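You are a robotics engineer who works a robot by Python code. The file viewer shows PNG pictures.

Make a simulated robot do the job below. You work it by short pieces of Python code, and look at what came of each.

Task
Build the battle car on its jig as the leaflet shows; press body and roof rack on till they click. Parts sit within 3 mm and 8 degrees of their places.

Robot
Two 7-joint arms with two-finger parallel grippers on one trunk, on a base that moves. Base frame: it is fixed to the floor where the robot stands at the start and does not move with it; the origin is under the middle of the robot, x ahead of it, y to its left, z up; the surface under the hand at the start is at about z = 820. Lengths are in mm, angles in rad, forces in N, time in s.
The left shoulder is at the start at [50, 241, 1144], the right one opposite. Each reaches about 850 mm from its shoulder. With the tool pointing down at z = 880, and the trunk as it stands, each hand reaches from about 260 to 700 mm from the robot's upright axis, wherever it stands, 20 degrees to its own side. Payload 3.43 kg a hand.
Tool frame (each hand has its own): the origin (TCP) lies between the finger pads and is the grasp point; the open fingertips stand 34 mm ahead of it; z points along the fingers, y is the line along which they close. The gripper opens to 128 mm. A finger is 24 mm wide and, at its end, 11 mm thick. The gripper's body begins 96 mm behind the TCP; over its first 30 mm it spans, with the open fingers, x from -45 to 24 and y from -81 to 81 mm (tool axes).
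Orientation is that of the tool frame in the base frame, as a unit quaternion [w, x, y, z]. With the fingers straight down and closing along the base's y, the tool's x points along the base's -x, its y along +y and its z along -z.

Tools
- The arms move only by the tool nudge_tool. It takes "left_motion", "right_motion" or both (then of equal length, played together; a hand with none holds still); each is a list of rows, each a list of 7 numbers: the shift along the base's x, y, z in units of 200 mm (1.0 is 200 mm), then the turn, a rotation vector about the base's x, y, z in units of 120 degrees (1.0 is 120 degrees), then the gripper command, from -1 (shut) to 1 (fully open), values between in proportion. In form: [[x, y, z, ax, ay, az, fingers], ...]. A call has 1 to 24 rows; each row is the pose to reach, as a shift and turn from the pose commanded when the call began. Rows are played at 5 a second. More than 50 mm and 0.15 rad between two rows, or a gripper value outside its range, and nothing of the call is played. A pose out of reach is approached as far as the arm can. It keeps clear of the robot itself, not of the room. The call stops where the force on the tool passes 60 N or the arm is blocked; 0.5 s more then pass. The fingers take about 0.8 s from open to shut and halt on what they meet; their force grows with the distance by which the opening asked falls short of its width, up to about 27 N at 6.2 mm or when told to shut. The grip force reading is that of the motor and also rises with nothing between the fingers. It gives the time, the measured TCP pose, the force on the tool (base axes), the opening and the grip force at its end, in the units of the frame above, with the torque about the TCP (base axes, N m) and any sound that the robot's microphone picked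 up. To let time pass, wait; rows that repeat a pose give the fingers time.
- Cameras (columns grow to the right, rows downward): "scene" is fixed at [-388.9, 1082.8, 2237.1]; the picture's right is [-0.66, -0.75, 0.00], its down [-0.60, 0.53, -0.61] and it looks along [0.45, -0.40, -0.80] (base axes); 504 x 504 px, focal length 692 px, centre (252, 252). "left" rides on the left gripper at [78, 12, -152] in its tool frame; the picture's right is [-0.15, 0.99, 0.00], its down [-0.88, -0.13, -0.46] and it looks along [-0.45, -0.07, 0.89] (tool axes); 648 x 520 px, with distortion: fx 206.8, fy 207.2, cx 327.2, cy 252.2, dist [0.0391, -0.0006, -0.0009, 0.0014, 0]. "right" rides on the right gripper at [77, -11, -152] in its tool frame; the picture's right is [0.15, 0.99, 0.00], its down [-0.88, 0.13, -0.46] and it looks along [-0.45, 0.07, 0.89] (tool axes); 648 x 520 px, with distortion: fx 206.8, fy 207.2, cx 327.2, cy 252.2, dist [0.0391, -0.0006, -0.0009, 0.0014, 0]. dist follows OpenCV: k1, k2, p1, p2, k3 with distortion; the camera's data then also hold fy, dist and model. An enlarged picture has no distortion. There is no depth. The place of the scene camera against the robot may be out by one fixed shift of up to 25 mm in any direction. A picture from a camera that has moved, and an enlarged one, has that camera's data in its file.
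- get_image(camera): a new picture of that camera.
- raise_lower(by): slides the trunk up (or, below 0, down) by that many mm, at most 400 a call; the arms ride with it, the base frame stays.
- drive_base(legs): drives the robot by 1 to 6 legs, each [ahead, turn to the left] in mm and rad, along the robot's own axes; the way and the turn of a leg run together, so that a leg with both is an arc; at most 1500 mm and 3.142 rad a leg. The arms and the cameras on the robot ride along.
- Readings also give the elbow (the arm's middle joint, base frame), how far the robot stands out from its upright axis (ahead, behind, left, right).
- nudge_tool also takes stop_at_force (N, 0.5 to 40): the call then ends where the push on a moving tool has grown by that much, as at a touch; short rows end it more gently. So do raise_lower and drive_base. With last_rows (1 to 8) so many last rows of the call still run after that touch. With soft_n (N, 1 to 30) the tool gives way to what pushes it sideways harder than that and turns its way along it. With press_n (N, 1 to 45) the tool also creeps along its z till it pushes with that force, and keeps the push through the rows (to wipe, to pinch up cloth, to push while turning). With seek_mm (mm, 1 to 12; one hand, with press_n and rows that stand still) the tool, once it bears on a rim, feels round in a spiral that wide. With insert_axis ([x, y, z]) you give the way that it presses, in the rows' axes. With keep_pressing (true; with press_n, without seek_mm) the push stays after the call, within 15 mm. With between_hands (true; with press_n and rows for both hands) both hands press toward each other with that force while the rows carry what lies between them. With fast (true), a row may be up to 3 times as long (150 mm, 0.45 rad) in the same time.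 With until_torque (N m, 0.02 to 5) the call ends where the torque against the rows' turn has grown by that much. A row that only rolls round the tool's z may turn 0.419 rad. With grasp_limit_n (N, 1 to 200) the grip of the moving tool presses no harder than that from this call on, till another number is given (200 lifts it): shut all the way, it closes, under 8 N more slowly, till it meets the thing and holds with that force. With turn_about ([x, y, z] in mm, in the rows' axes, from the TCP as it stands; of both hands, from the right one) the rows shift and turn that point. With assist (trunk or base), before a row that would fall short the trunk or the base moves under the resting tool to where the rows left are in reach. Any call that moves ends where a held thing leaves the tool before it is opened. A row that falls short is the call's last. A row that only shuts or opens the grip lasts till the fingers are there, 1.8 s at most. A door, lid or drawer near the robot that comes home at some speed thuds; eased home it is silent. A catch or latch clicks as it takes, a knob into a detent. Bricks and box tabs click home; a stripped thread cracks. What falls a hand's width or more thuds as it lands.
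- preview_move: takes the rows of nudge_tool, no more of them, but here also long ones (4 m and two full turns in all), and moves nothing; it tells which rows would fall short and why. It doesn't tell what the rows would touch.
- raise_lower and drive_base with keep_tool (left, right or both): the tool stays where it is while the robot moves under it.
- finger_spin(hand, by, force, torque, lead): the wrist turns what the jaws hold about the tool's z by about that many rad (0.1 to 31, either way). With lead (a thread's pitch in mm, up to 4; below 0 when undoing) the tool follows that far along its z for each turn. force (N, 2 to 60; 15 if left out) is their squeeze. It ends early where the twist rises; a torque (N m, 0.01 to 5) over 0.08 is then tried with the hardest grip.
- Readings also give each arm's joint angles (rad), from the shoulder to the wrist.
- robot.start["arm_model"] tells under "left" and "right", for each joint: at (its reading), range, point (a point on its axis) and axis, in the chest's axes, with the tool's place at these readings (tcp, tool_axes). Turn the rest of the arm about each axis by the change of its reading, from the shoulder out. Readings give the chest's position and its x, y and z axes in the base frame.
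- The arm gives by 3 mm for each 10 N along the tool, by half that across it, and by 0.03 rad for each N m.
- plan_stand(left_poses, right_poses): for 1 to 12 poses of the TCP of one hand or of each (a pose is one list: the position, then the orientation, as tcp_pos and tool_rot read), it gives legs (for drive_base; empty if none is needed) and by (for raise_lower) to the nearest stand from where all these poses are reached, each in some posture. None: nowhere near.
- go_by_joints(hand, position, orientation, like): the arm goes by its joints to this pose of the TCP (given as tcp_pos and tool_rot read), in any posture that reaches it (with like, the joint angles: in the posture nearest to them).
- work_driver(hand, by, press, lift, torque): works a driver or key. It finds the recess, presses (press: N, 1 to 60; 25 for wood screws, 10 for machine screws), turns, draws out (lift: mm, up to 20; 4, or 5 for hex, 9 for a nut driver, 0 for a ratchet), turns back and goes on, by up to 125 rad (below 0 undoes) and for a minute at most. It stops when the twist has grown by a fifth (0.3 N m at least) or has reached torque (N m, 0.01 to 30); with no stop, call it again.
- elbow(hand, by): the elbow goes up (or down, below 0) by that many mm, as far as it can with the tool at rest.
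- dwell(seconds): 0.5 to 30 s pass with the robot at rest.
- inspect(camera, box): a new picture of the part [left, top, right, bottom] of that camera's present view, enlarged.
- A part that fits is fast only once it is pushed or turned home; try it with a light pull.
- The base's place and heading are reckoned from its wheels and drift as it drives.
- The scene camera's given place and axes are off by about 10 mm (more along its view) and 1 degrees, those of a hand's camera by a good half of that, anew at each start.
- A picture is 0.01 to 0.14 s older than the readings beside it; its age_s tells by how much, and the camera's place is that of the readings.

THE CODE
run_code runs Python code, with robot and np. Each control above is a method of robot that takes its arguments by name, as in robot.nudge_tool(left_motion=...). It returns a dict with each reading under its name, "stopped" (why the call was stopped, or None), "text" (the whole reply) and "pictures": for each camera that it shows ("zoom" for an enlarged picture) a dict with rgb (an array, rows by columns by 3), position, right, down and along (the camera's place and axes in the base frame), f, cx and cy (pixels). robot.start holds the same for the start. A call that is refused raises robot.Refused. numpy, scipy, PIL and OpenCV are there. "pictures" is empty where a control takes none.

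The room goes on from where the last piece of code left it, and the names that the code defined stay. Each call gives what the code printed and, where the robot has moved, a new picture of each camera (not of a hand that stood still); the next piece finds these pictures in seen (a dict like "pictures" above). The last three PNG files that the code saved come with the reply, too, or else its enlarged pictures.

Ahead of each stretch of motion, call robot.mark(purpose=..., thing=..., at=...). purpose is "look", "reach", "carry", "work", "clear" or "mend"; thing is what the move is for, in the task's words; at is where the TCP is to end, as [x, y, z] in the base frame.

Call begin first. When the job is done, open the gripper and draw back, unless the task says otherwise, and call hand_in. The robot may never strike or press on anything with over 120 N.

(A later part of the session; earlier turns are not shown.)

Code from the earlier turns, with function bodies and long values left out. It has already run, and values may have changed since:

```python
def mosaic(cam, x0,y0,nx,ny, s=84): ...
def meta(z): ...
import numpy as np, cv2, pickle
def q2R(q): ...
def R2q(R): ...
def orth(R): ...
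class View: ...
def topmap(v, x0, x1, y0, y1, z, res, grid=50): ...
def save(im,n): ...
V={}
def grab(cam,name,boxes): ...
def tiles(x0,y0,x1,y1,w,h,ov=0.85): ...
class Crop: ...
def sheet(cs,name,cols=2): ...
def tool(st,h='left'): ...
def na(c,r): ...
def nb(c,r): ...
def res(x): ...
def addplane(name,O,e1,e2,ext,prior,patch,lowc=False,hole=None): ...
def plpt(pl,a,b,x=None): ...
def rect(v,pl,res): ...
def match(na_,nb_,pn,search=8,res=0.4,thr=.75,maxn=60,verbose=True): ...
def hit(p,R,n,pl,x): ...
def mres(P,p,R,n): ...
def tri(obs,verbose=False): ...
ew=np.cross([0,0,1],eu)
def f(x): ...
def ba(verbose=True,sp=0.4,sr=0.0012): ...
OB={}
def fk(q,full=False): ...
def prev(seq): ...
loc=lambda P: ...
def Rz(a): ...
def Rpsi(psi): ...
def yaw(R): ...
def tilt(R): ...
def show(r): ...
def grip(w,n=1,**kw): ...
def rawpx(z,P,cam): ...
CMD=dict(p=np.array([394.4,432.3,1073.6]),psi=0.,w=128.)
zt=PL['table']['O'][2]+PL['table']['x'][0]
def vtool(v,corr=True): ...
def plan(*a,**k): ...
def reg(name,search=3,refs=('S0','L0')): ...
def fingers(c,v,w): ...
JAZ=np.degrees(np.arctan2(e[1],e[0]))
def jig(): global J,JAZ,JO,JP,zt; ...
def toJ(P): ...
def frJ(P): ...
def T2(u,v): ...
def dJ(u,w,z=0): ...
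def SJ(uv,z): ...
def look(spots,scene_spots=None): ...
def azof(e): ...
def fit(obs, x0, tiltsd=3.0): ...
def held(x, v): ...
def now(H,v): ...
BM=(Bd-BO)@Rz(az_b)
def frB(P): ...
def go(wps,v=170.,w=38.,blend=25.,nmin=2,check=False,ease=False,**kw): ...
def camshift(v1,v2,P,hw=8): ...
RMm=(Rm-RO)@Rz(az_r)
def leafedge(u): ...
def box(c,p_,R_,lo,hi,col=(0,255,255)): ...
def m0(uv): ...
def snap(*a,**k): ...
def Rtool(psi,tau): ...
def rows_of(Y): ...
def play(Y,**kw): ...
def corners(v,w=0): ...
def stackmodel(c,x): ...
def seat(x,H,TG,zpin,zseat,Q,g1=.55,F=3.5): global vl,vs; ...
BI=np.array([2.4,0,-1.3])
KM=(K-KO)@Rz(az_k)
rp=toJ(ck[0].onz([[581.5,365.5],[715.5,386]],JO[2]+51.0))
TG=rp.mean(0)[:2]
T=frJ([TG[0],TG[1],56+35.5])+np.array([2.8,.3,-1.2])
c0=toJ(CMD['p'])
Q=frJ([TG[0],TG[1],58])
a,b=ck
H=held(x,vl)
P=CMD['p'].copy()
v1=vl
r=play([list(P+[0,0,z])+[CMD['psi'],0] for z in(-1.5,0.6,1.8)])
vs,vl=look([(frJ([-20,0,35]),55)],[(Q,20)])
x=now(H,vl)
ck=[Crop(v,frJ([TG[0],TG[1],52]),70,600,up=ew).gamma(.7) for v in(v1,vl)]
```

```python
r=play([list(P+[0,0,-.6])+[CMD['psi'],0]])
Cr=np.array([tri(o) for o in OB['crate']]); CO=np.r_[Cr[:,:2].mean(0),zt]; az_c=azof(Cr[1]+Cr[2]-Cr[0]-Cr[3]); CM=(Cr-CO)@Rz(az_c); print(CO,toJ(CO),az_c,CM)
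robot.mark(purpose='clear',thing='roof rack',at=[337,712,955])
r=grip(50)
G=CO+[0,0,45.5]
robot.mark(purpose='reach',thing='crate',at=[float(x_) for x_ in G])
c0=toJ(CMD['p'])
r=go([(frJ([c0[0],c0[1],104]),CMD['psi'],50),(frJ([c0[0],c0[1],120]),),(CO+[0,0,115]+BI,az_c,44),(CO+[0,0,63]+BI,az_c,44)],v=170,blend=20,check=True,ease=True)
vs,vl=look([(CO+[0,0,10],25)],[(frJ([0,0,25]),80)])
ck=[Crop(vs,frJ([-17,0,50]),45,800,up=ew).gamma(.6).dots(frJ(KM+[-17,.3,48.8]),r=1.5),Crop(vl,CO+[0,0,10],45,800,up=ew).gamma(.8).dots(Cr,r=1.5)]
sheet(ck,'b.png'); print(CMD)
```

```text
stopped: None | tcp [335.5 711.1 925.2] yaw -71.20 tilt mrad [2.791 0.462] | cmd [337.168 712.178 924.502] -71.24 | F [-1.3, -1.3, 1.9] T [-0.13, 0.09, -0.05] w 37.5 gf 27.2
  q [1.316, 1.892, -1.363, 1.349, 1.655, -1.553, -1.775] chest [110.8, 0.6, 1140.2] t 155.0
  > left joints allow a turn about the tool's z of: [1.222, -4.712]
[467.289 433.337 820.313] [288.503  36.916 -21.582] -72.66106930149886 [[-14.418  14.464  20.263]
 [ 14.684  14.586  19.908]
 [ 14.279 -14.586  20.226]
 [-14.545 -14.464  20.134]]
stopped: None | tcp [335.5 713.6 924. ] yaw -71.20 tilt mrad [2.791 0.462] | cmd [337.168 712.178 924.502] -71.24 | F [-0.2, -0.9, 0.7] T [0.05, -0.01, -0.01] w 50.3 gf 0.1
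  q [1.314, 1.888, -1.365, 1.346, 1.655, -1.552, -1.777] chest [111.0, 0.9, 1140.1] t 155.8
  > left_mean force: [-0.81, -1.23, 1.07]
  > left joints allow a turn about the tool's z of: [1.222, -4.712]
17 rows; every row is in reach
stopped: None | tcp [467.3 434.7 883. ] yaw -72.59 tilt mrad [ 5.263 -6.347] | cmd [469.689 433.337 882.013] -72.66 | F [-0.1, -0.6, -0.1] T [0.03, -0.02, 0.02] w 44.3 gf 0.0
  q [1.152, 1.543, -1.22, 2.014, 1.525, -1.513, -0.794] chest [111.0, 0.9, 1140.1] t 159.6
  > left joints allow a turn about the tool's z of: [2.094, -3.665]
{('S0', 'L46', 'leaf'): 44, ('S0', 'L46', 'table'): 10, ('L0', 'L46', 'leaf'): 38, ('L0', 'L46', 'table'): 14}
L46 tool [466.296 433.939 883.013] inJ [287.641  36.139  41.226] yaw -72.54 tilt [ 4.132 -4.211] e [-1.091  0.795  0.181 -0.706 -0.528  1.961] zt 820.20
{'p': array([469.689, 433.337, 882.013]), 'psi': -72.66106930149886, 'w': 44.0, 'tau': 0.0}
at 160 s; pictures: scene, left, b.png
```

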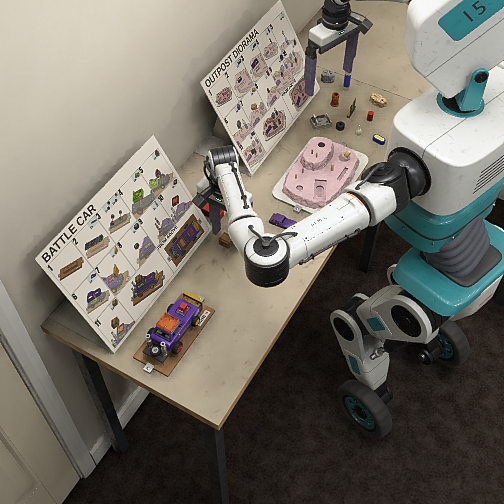

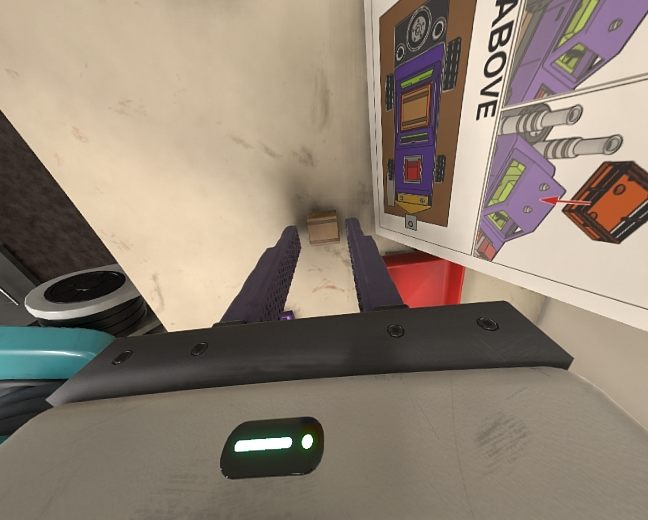

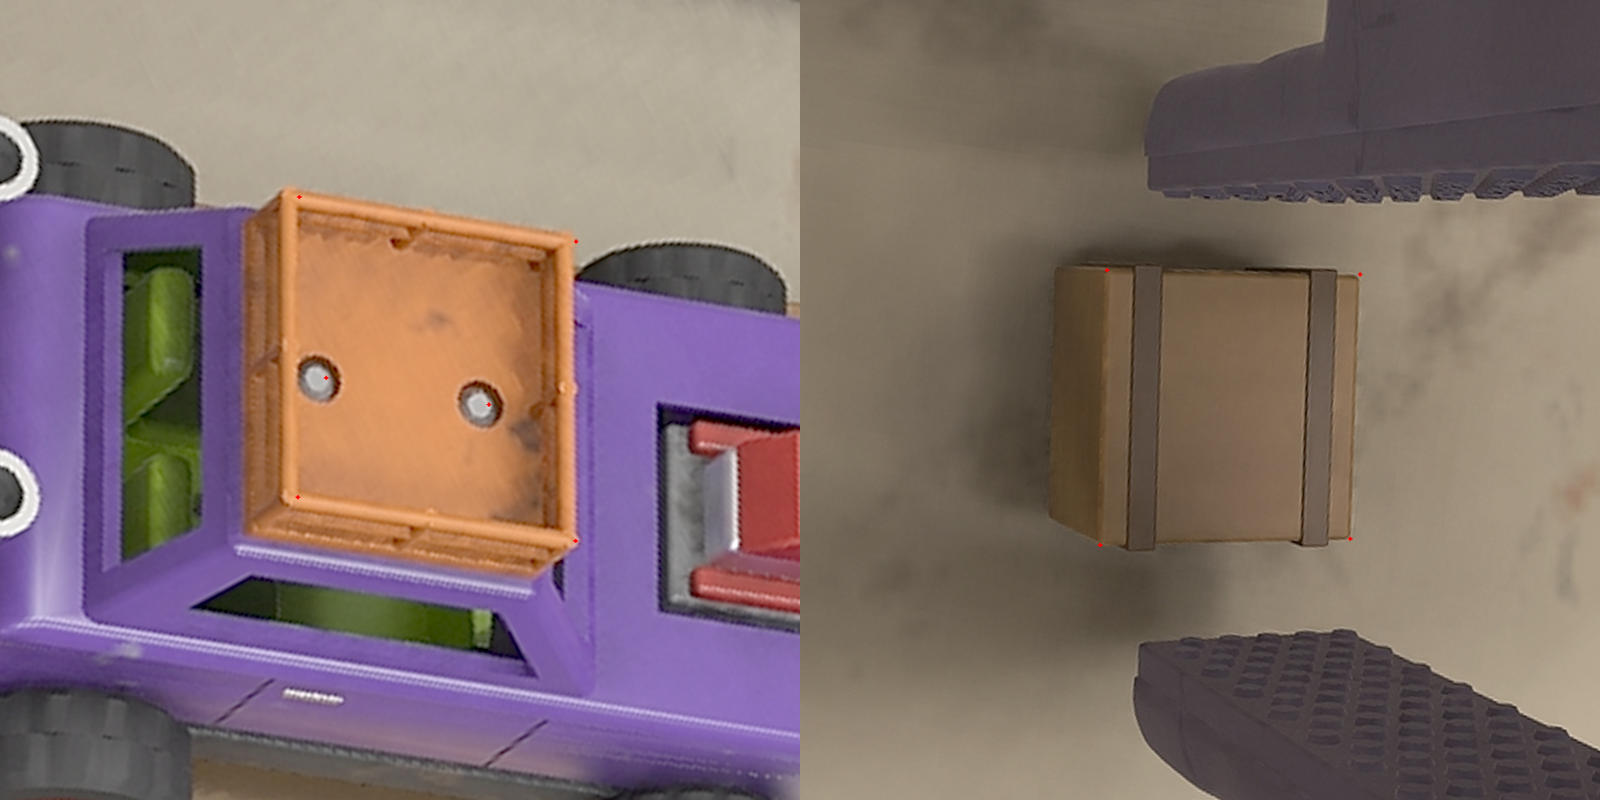

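```python
rk=toJ(ck[0].onz([[290,195],[567,238],[567,539],[288,497]],JO[2]+48.7+11.35)); TG=rk.mean(0)[:2]; print(rk,TG)
r=go([(CMD['p']+dJ(.6,.5,-17),)],v=40,ease=True)
r=grip(0); assert 26<r['left_gripper_width']<32
T=frJ([TG[0],TG[1],66+45.5])+np.array([2.8,.5,-.8])
robot.mark(purpose='carry',thing='crate',at=[float(T[0]),float(T[1]),939])
c0=toJ(CMD['p'])
r=go([(frJ([c0[0],c0[1],60]),CMD['psi']),(frJ([c0[0]-60,c0[1]-10,120]),),([T[0],T[1],JO[2]+140],JAZ),(T,JAZ)],v=170,blend=20,check=True,ease=True)
Q=frJ([TG[0],TG[1],72])
vs,vl=look([(Q,35)])
ck=[Crop(v,Q,35,800,up=ew).gamma(.7).dots(frJ(rk),r=1.5) for v in(vs,vl)]
sheet(ck,'b.png')
```

```text
[[-35.003  18.205  60.05 ]
 [ -0.858  18.597  60.05 ]
 [ -1.04  -17.676  60.05 ]
 [-35.143 -17.918  60.05 ]] [-18.011   0.302]
stopped: None | tcp [468.6 432.3 863.9] yaw -72.59 tilt mrad [ 3.652 -5.163] | cmd [470.355 432.93  865.013] -72.66 | F [0.2, -1.2, -0.6] T [0.03, 0.0, -0.06] w 44.3 gf 0.1
  q [1.121, 1.529, -1.243, 2.005, 1.497, -1.466, -0.789] chest [111.0, 0.9, 1140.1] t 161.1
  > left joints allow a turn about the tool's z of: [2.094, -3.665]
stopped: None | tcp [468.6 432.3 863.8] yaw -72.59 tilt mrad [ 3.652 -5.163] | cmd [470.355 432.93  865.013] -72.66 | F [-0.5, 0.6, 0.2] T [-0.01, 0.0, -0.01] w 29.3 gf 27.0
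  q [1.119, 1.529, -1.243, 2.005, 1.497, -1.466, -0.789] chest [111.0, 0.9, 1140.1] t 161.9
  > left_mean force: [-0.16, 0.0, -0.33]
  > left joints allow a turn about the tool's z of: [2.094, -3.665]
17 rows; every row is in reach
stopped: None | tcp [334.5 713.1 953.1] yaw -71.20 tilt mrad [2.791 0.462] | cmd [336.769 712.281 952.487] -71.22 | F [0.1, 0.0, 0.2] T [-0.03, 0.01, 0.0] w 29.3 gf 26.7
  q [1.302, 1.887, -1.262, 1.335, 1.637, -1.641, -1.777] chest [111.0, 0.9, 1139.6] t 165.6
  > left joints allow a turn about the tool's z of: [1.222, -4.712]
{('S0', 'L47', 'leaf'): 60, ('S0', 'L47', 'table'): 7, ('L0', 'L47', 'leaf'): 60, ('L0', 'L47', 'table'): 7, ('L0', 'L47', 'jig'): 1}
L47 tool [334.333 712.815 953.847] inJ [-18.875   0.982 112.058] yaw -71.10 tilt [3.028 1.227] e [-0.275  0.326 -0.303  1.007 -0.277 -0.005] zt 820.20
at 166 s; pictures: scene, left, b.png
```

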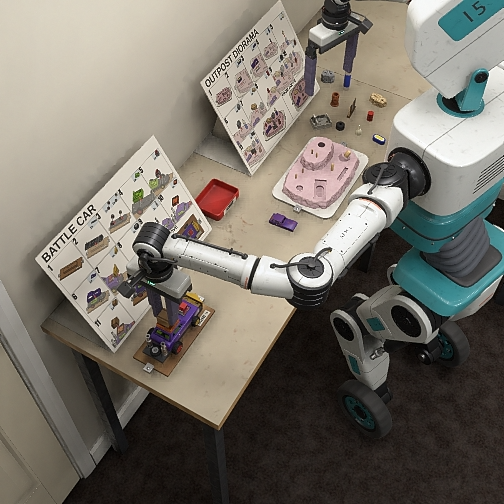

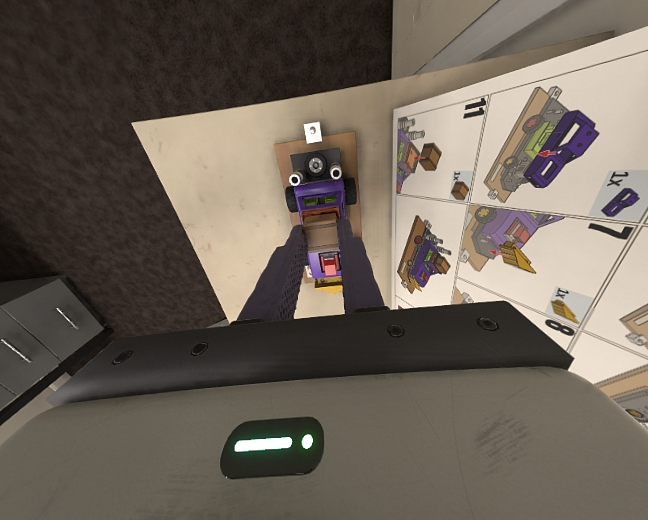

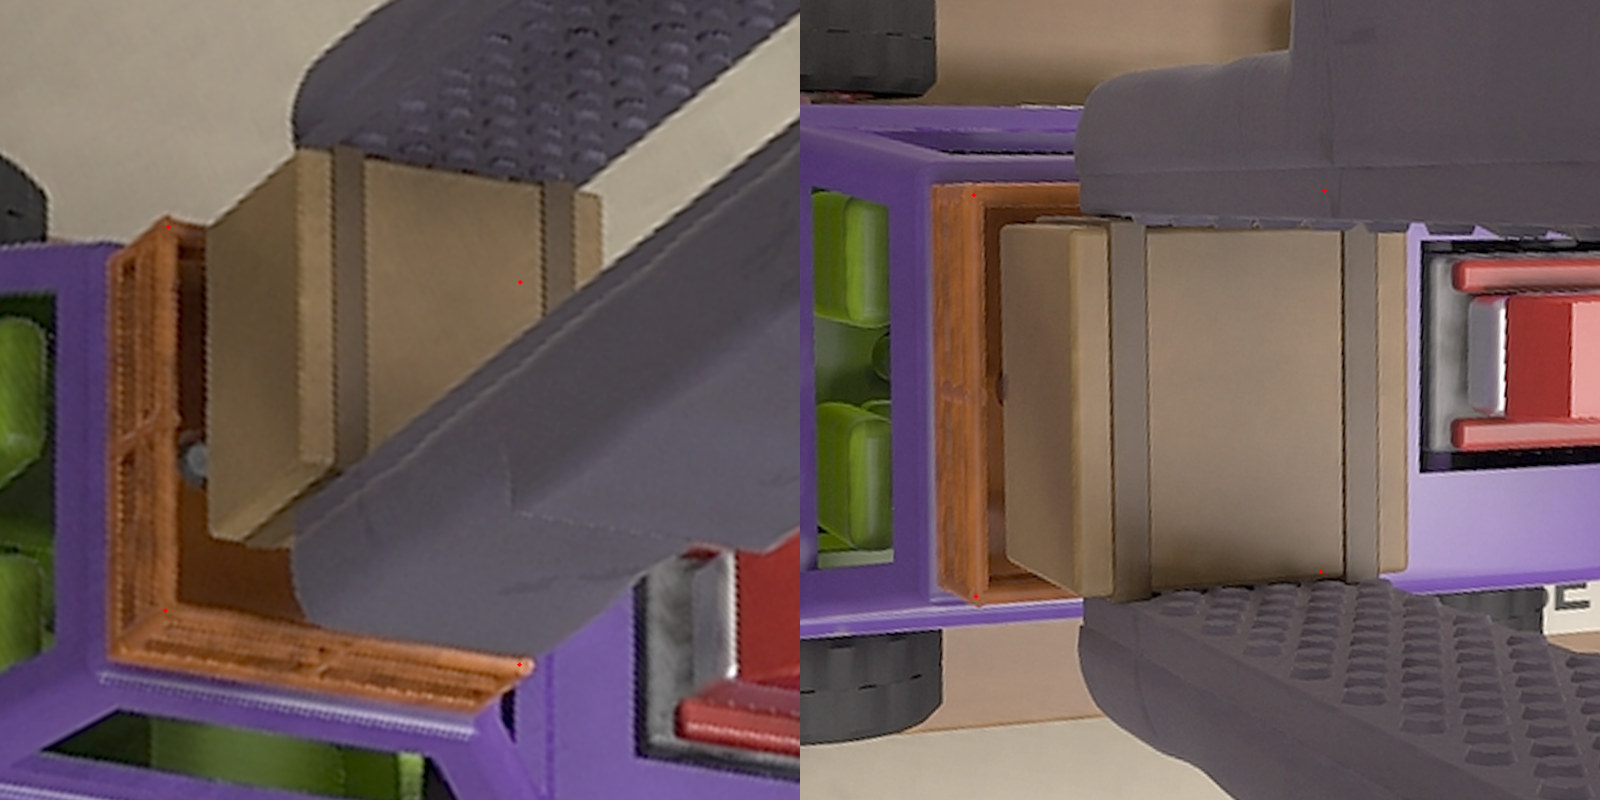

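```python
a,b=ck; h_=14.45
x=fit([([-h_,h_,20.1],a,[298,148]),([h_,h_,20.1],a,[602,195]),([-h_,-h_,20.1],a,[302,461]),([-h_,-h_,0],a,[209,539]),([-h_,h_,20.1],b,[274,224]),([h_,h_,20.1],b,[607,233]),([h_,-h_,20.1],b,[608,571]),([-h_,-h_,20.1],b,[280,598]),([-h_,h_,0],b,[200,224]),([-h_,-h_,0],b,[206,560])],[-18,0,66,0,0,0],1.5)
H=held(x,vl); d=TG-x[:2]; assert np.abs(d).max()<2 and abs(x[5])<1.5
P=CMD['p']+dJ(*(d*.6))
r=go([(P+[0,0,-3],CMD['psi']-x[5]*.5),(P+[0,0,-(x[2]-52+1.8)],)],v=18,blend=1.5,stop_at_force=3)
Q=frJ([TG[0],TG[1],62])
vs,vl=look([(Q,30)]); x=now(H,vl); print(x)
ck=[Crop(v,Q,35,650,up=ew).gamma(.7).dots(frJ(rk),r=1.5) for v in(vs,vl)]
sheet(ck,'b.png')
```

```text
pose [-20.028   1.061  67.62   -0.117  -0.273   0.425] rms 0.22 max 0.61
Traceback (most recent call last):
  File "code70", line 4, in <module>
    H=held(x,vl); d=TG-x[:2]; assert np.abs(d).max()<2 and abs(x[5])<1.5
                                     ^^^^^^^^^^^^^^^^^^^^^^^^^^^^^^^^^^^
AssertionError
at 166 s; pictures: none, as the robot has not moved
```

```python
Q=frJ([TG[0],TG[1],62])
x=seat(x,H,TG,61,52,Q,g1=.7,F=3)
ck=[Crop(v,Q,35,650,up=ew).gamma(.7).dots(frJ(rk),r=1.5) for v in(vs,vl)]
sheet(ck,'b.png')
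```

```text
stopped: None | tcp [333.8 712.  946.9] yaw -71.20 tilt mrad [2.791 0.462] | cmd [336.72  710.773 947.467] -71.22 | F [-0.4, 0.3, -1.1] T [-0.02, 0.04, 0.0] w 29.3 gf 27.2
  q [1.3, 1.892, -1.281, 1.344, 1.644, -1.62, -1.775] chest [111.0, 0.9, 1139.6] t 166.8
  > left joints allow a turn about the tool's z of: [1.222, -4.712]
{('S0', 'L48', 'leaf'): 60, ('S0', 'L48', 'table'): 8, ('L0', 'L48', 'leaf'): 60, ('L0', 'L48', 'table'): 7, ('L0', 'L48', 'jig'): 1}
L48 tool [333.757 711.909 948.097] inJ [-18.205   0.142 106.301] yaw -71.13 tilt [2.86  0.962] e [-0.052 -0.044  0.33   0.411  0.18  -1.056] zt 820.21
[-19.356   0.239  61.875  -0.106  -0.286   0.393] off [1.345 0.063]
stopped: stopped in row 6 (left hand): the force on the tool changed by as much as was asked; the commanded pose now lies on the row's line, as far along as the tool got | tcp [336.6 709.3 937.2] yaw -71.20 tilt mrad [2.791 0.462] | cmd [337.016 710.021 937.2  ] -71.22 | F [0.6, 0.7, 0.6] T [0.02, -0.01, 0.01] w 29.3 gf 27.0
  q [1.295, 1.897, -1.311, 1.36, 1.653, -1.587, -1.765] chest [111.0, 0.9, 1139.6] t 168.8
  > left joints allow a turn about the tool's z of: [1.222, -4.712]
  > stopped in row 6 (left hand): the force on the tool changed by as much as was asked; the commanded pose now lies on the row's line, as far along as the tool got
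{('S0', 'L49', 'leaf'): 60, ('S0', 'L49', 'table'): 7, ('L0', 'L49', 'leaf'): 60, ('L0', 'L49', 'table'): 6, ('L0', 'L49', 'jig'): 1}
L49 tool [334.248 709.669 938.204] inJ [-15.925  -0.114  96.414] yaw -71.11 tilt [3.06  0.751] e [ 0.065  0.172 -0.45  -1.558  1.043  0.513] zt 820.21
[-17.076  -0.013  51.977  -0.092  -0.281   0.42 ]
at 169 s; pictures: scene, left, b.png
```

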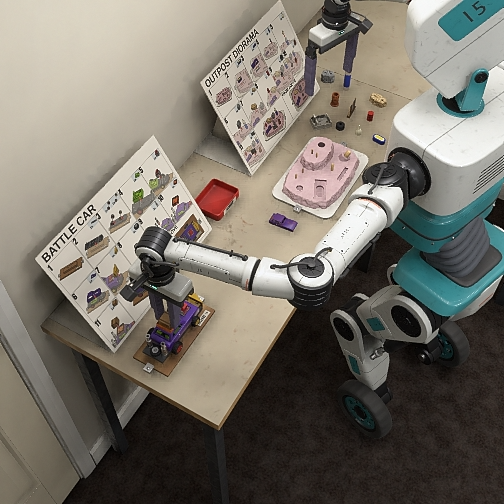

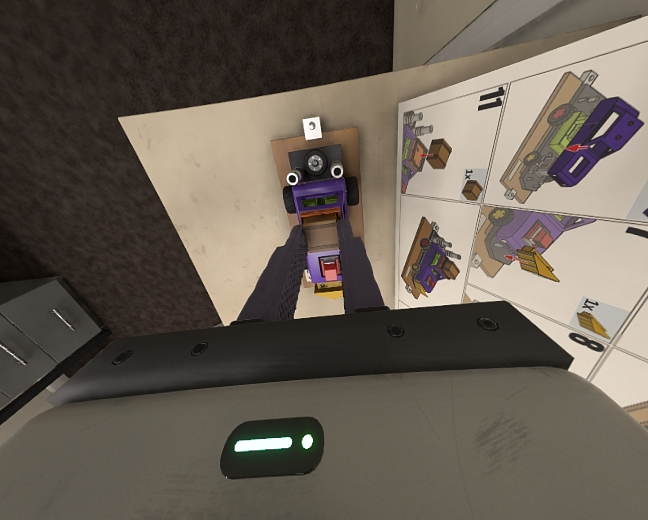

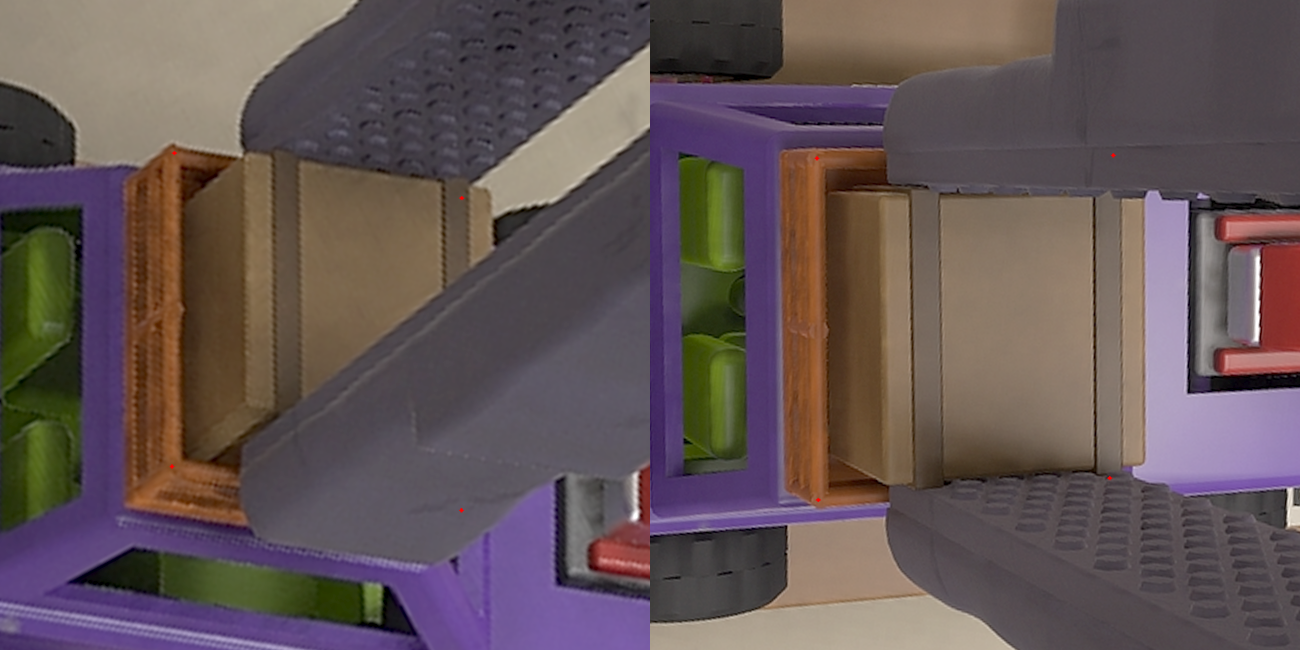

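```python
E_=frJ([130,-70,215])
robot.mark(purpose='clear',thing='crate',at=[float(x_) for x_ in E_])
r=grip(44)
c0=toJ(CMD['p'])
r=go([(frJ([c0[0],c0[1],120]),CMD['psi'],44),(frJ([c0[0],c0[1],150]),),(E_,CMD['psi'],128)],v=150,blend=20,check=True)
Q=frJ([3,0,25])
vs,vl=look([(Q,95)],[(Q,90)])
ck=[Crop(v,Q,110,1500,up=ew).gamma(.7) for v in(vs,vl)]
o=np.array([-.7,.3,0])
for c in ck:
    c.dots(frJ(KM[2:]+[-17.3,0,48.7]+o),r=1.5).dots(frJ(CM+[-17.3,0,52]+o),r=1.5).dots(frJ(RMm+[73.6,0,8.3]+o),r=1.5).dots(frJ(BM[2:]+[4.7,0,8.3]+o),r=1.5)
    c.dots(frJ(np.array([[-66.4,20,52.3],[-66.4,-20,52.3],[-74.4,0,19.1],[-39.3,-40.5,5.6],[39.6,-38.7,5.6]])+o),(0,255,0),r=1.5)
sheet([c.im[380:1120] for c in ck],'a.png',1)
grab('scene',vs.name,tiles(30,50,440,440,126,126,0.9))
save(np.vstack([topmap(v,130,760,-220,880,820,0.9,100) for v in(V['S0'],vs)]),'b.png')
```

```text
stopped: None | tcp [336.6 709.2 937.1] yaw -71.20 tilt mrad [2.791 0.462] | cmd [337.016 710.021 937.2  ] -71.22 | F [-0.5, 0.4, -0.9] T [-0.02, 0.0, 0.01] w 44.3 gf 0.0
  q [1.295, 1.897, -1.311, 1.361, 1.653, -1.587, -1.765] chest [111.0, 0.9, 1139.6] t 169.3
  > left_mean force: [-0.34, -0.42, 0.01]
  > left joints allow a turn about the tool's z of: [1.222, -4.712]
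10 rows; every row is in reach
stopped: None | tcp [ 314.8  551.3 1059.6] yaw -71.20 tilt mrad [ 6.044 -1.867] | cmd [ 315.058  549.015 1056.79 ] -71.22 | F [-0.4, 0.1, -0.3] T [0.01, 0.0, -0.01] w 127.8 gf 0.1
  q [1.08, 2.178, -0.826, 1.948, 1.948, -1.763, -1.33] chest [111.0, 0.8, 1140.4] t 171.6
  > left joints allow a turn about the tool's z of: [1.745, -4.538]
{('S0', 'L50', 'leaf'): 60, ('S0', 'L50', 'table'): 19, ('S0', 'L50', 'jig'): 6, ('L0', 'L50', 'leaf'): 60, ('L0', 'L50', 'table'): 25, ('L0', 'L50', 'jig'): 7}
L50 tool [ 312.689  550.985 1059.74 ] inJ [127.359 -71.608 217.933] yaw -71.04 tilt [ 5.625 -1.248] e [-0.049  0.403  1.454 -0.424  0.597 -0.073] zt 820.22
at 172 s; pictures: scene, left, a.png, b.png
```

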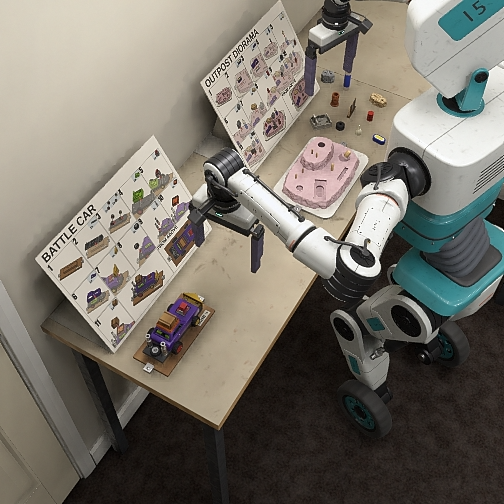

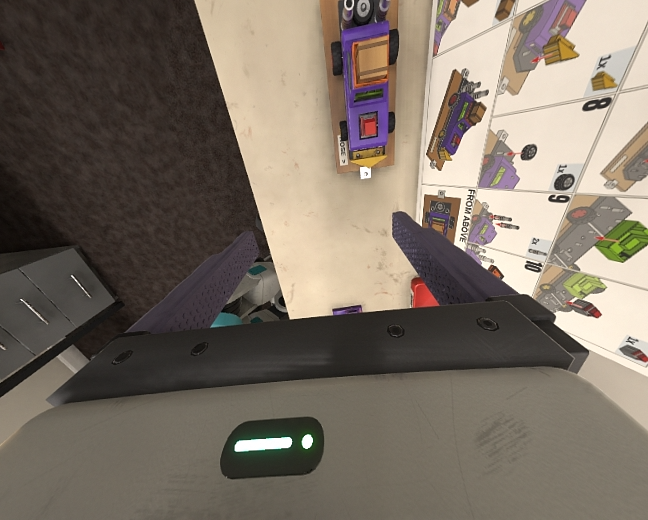

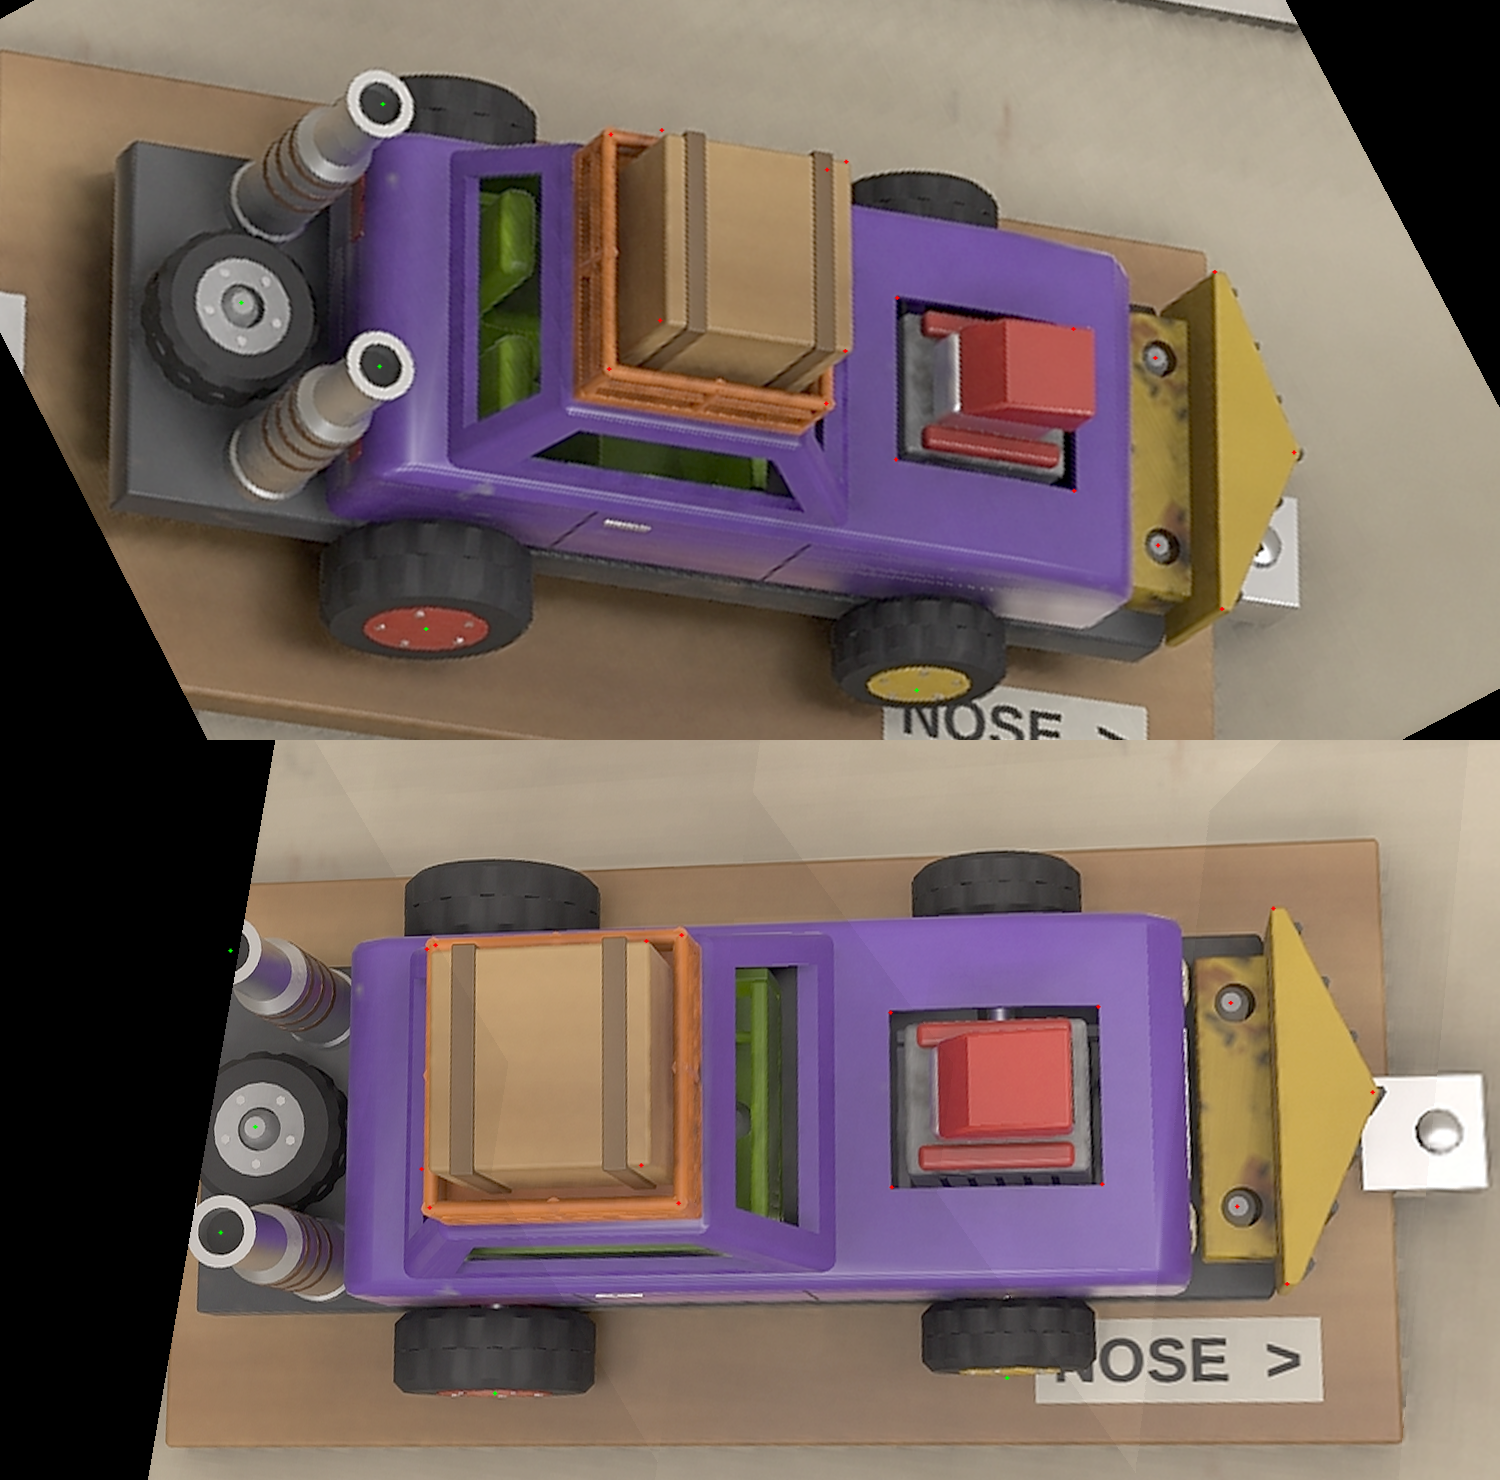

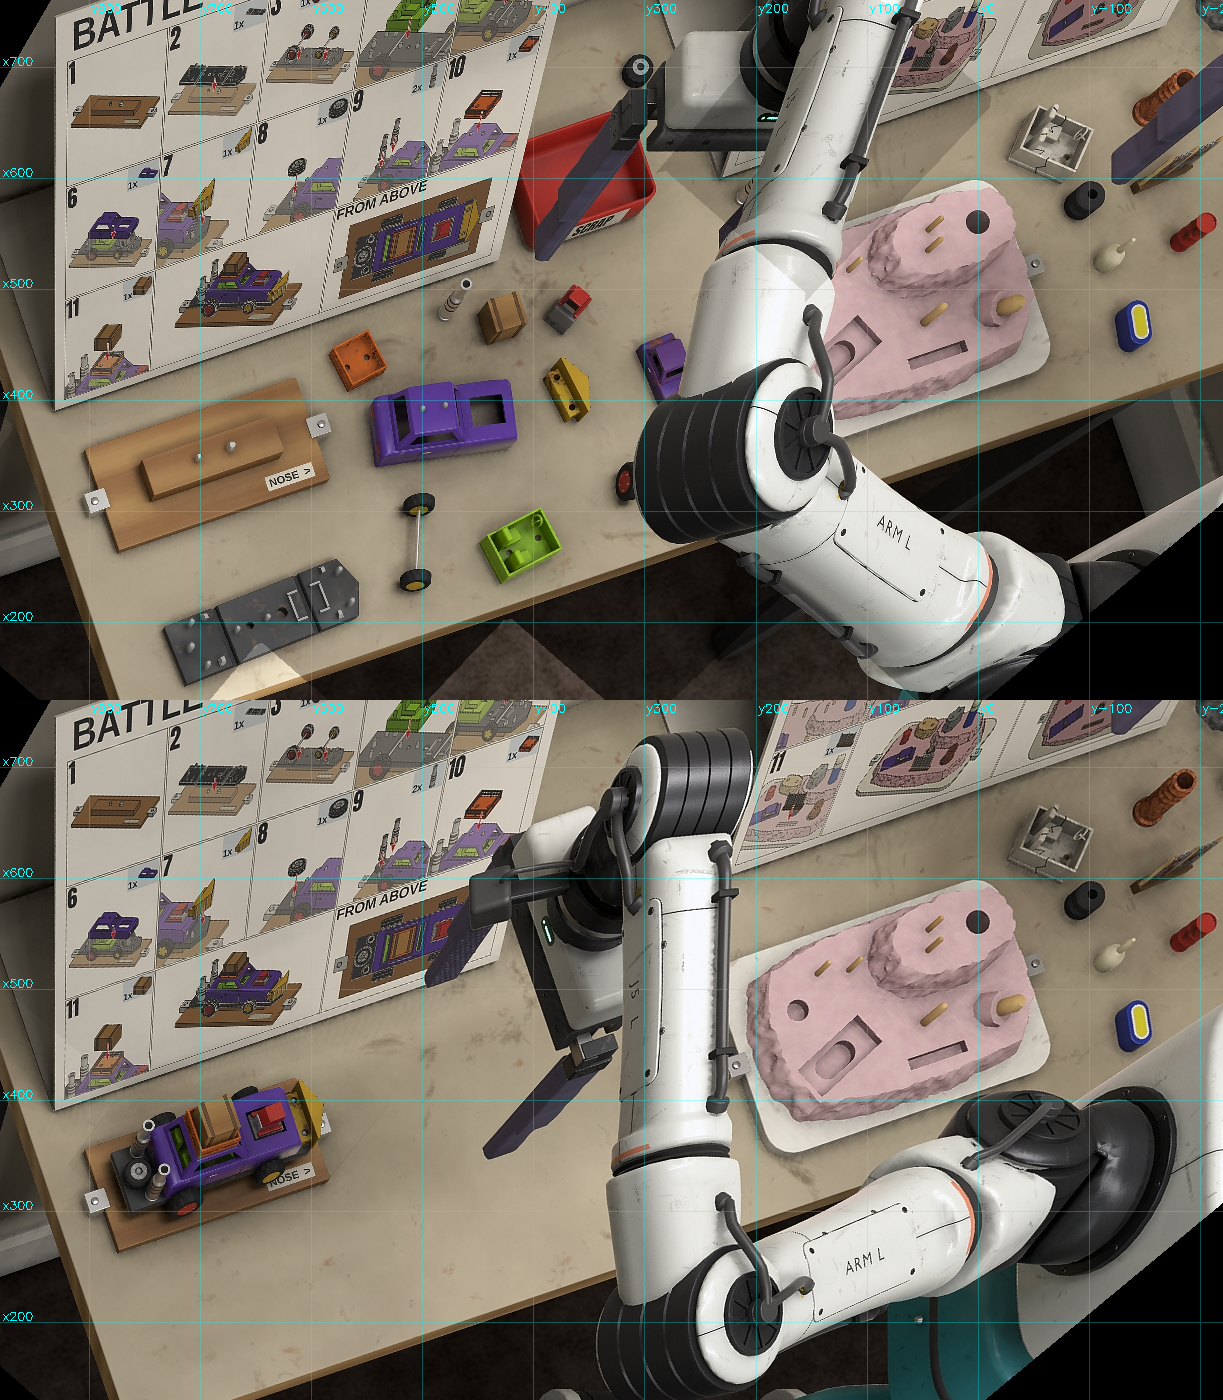

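Request:
hand_in()

```text
Handed in.
```

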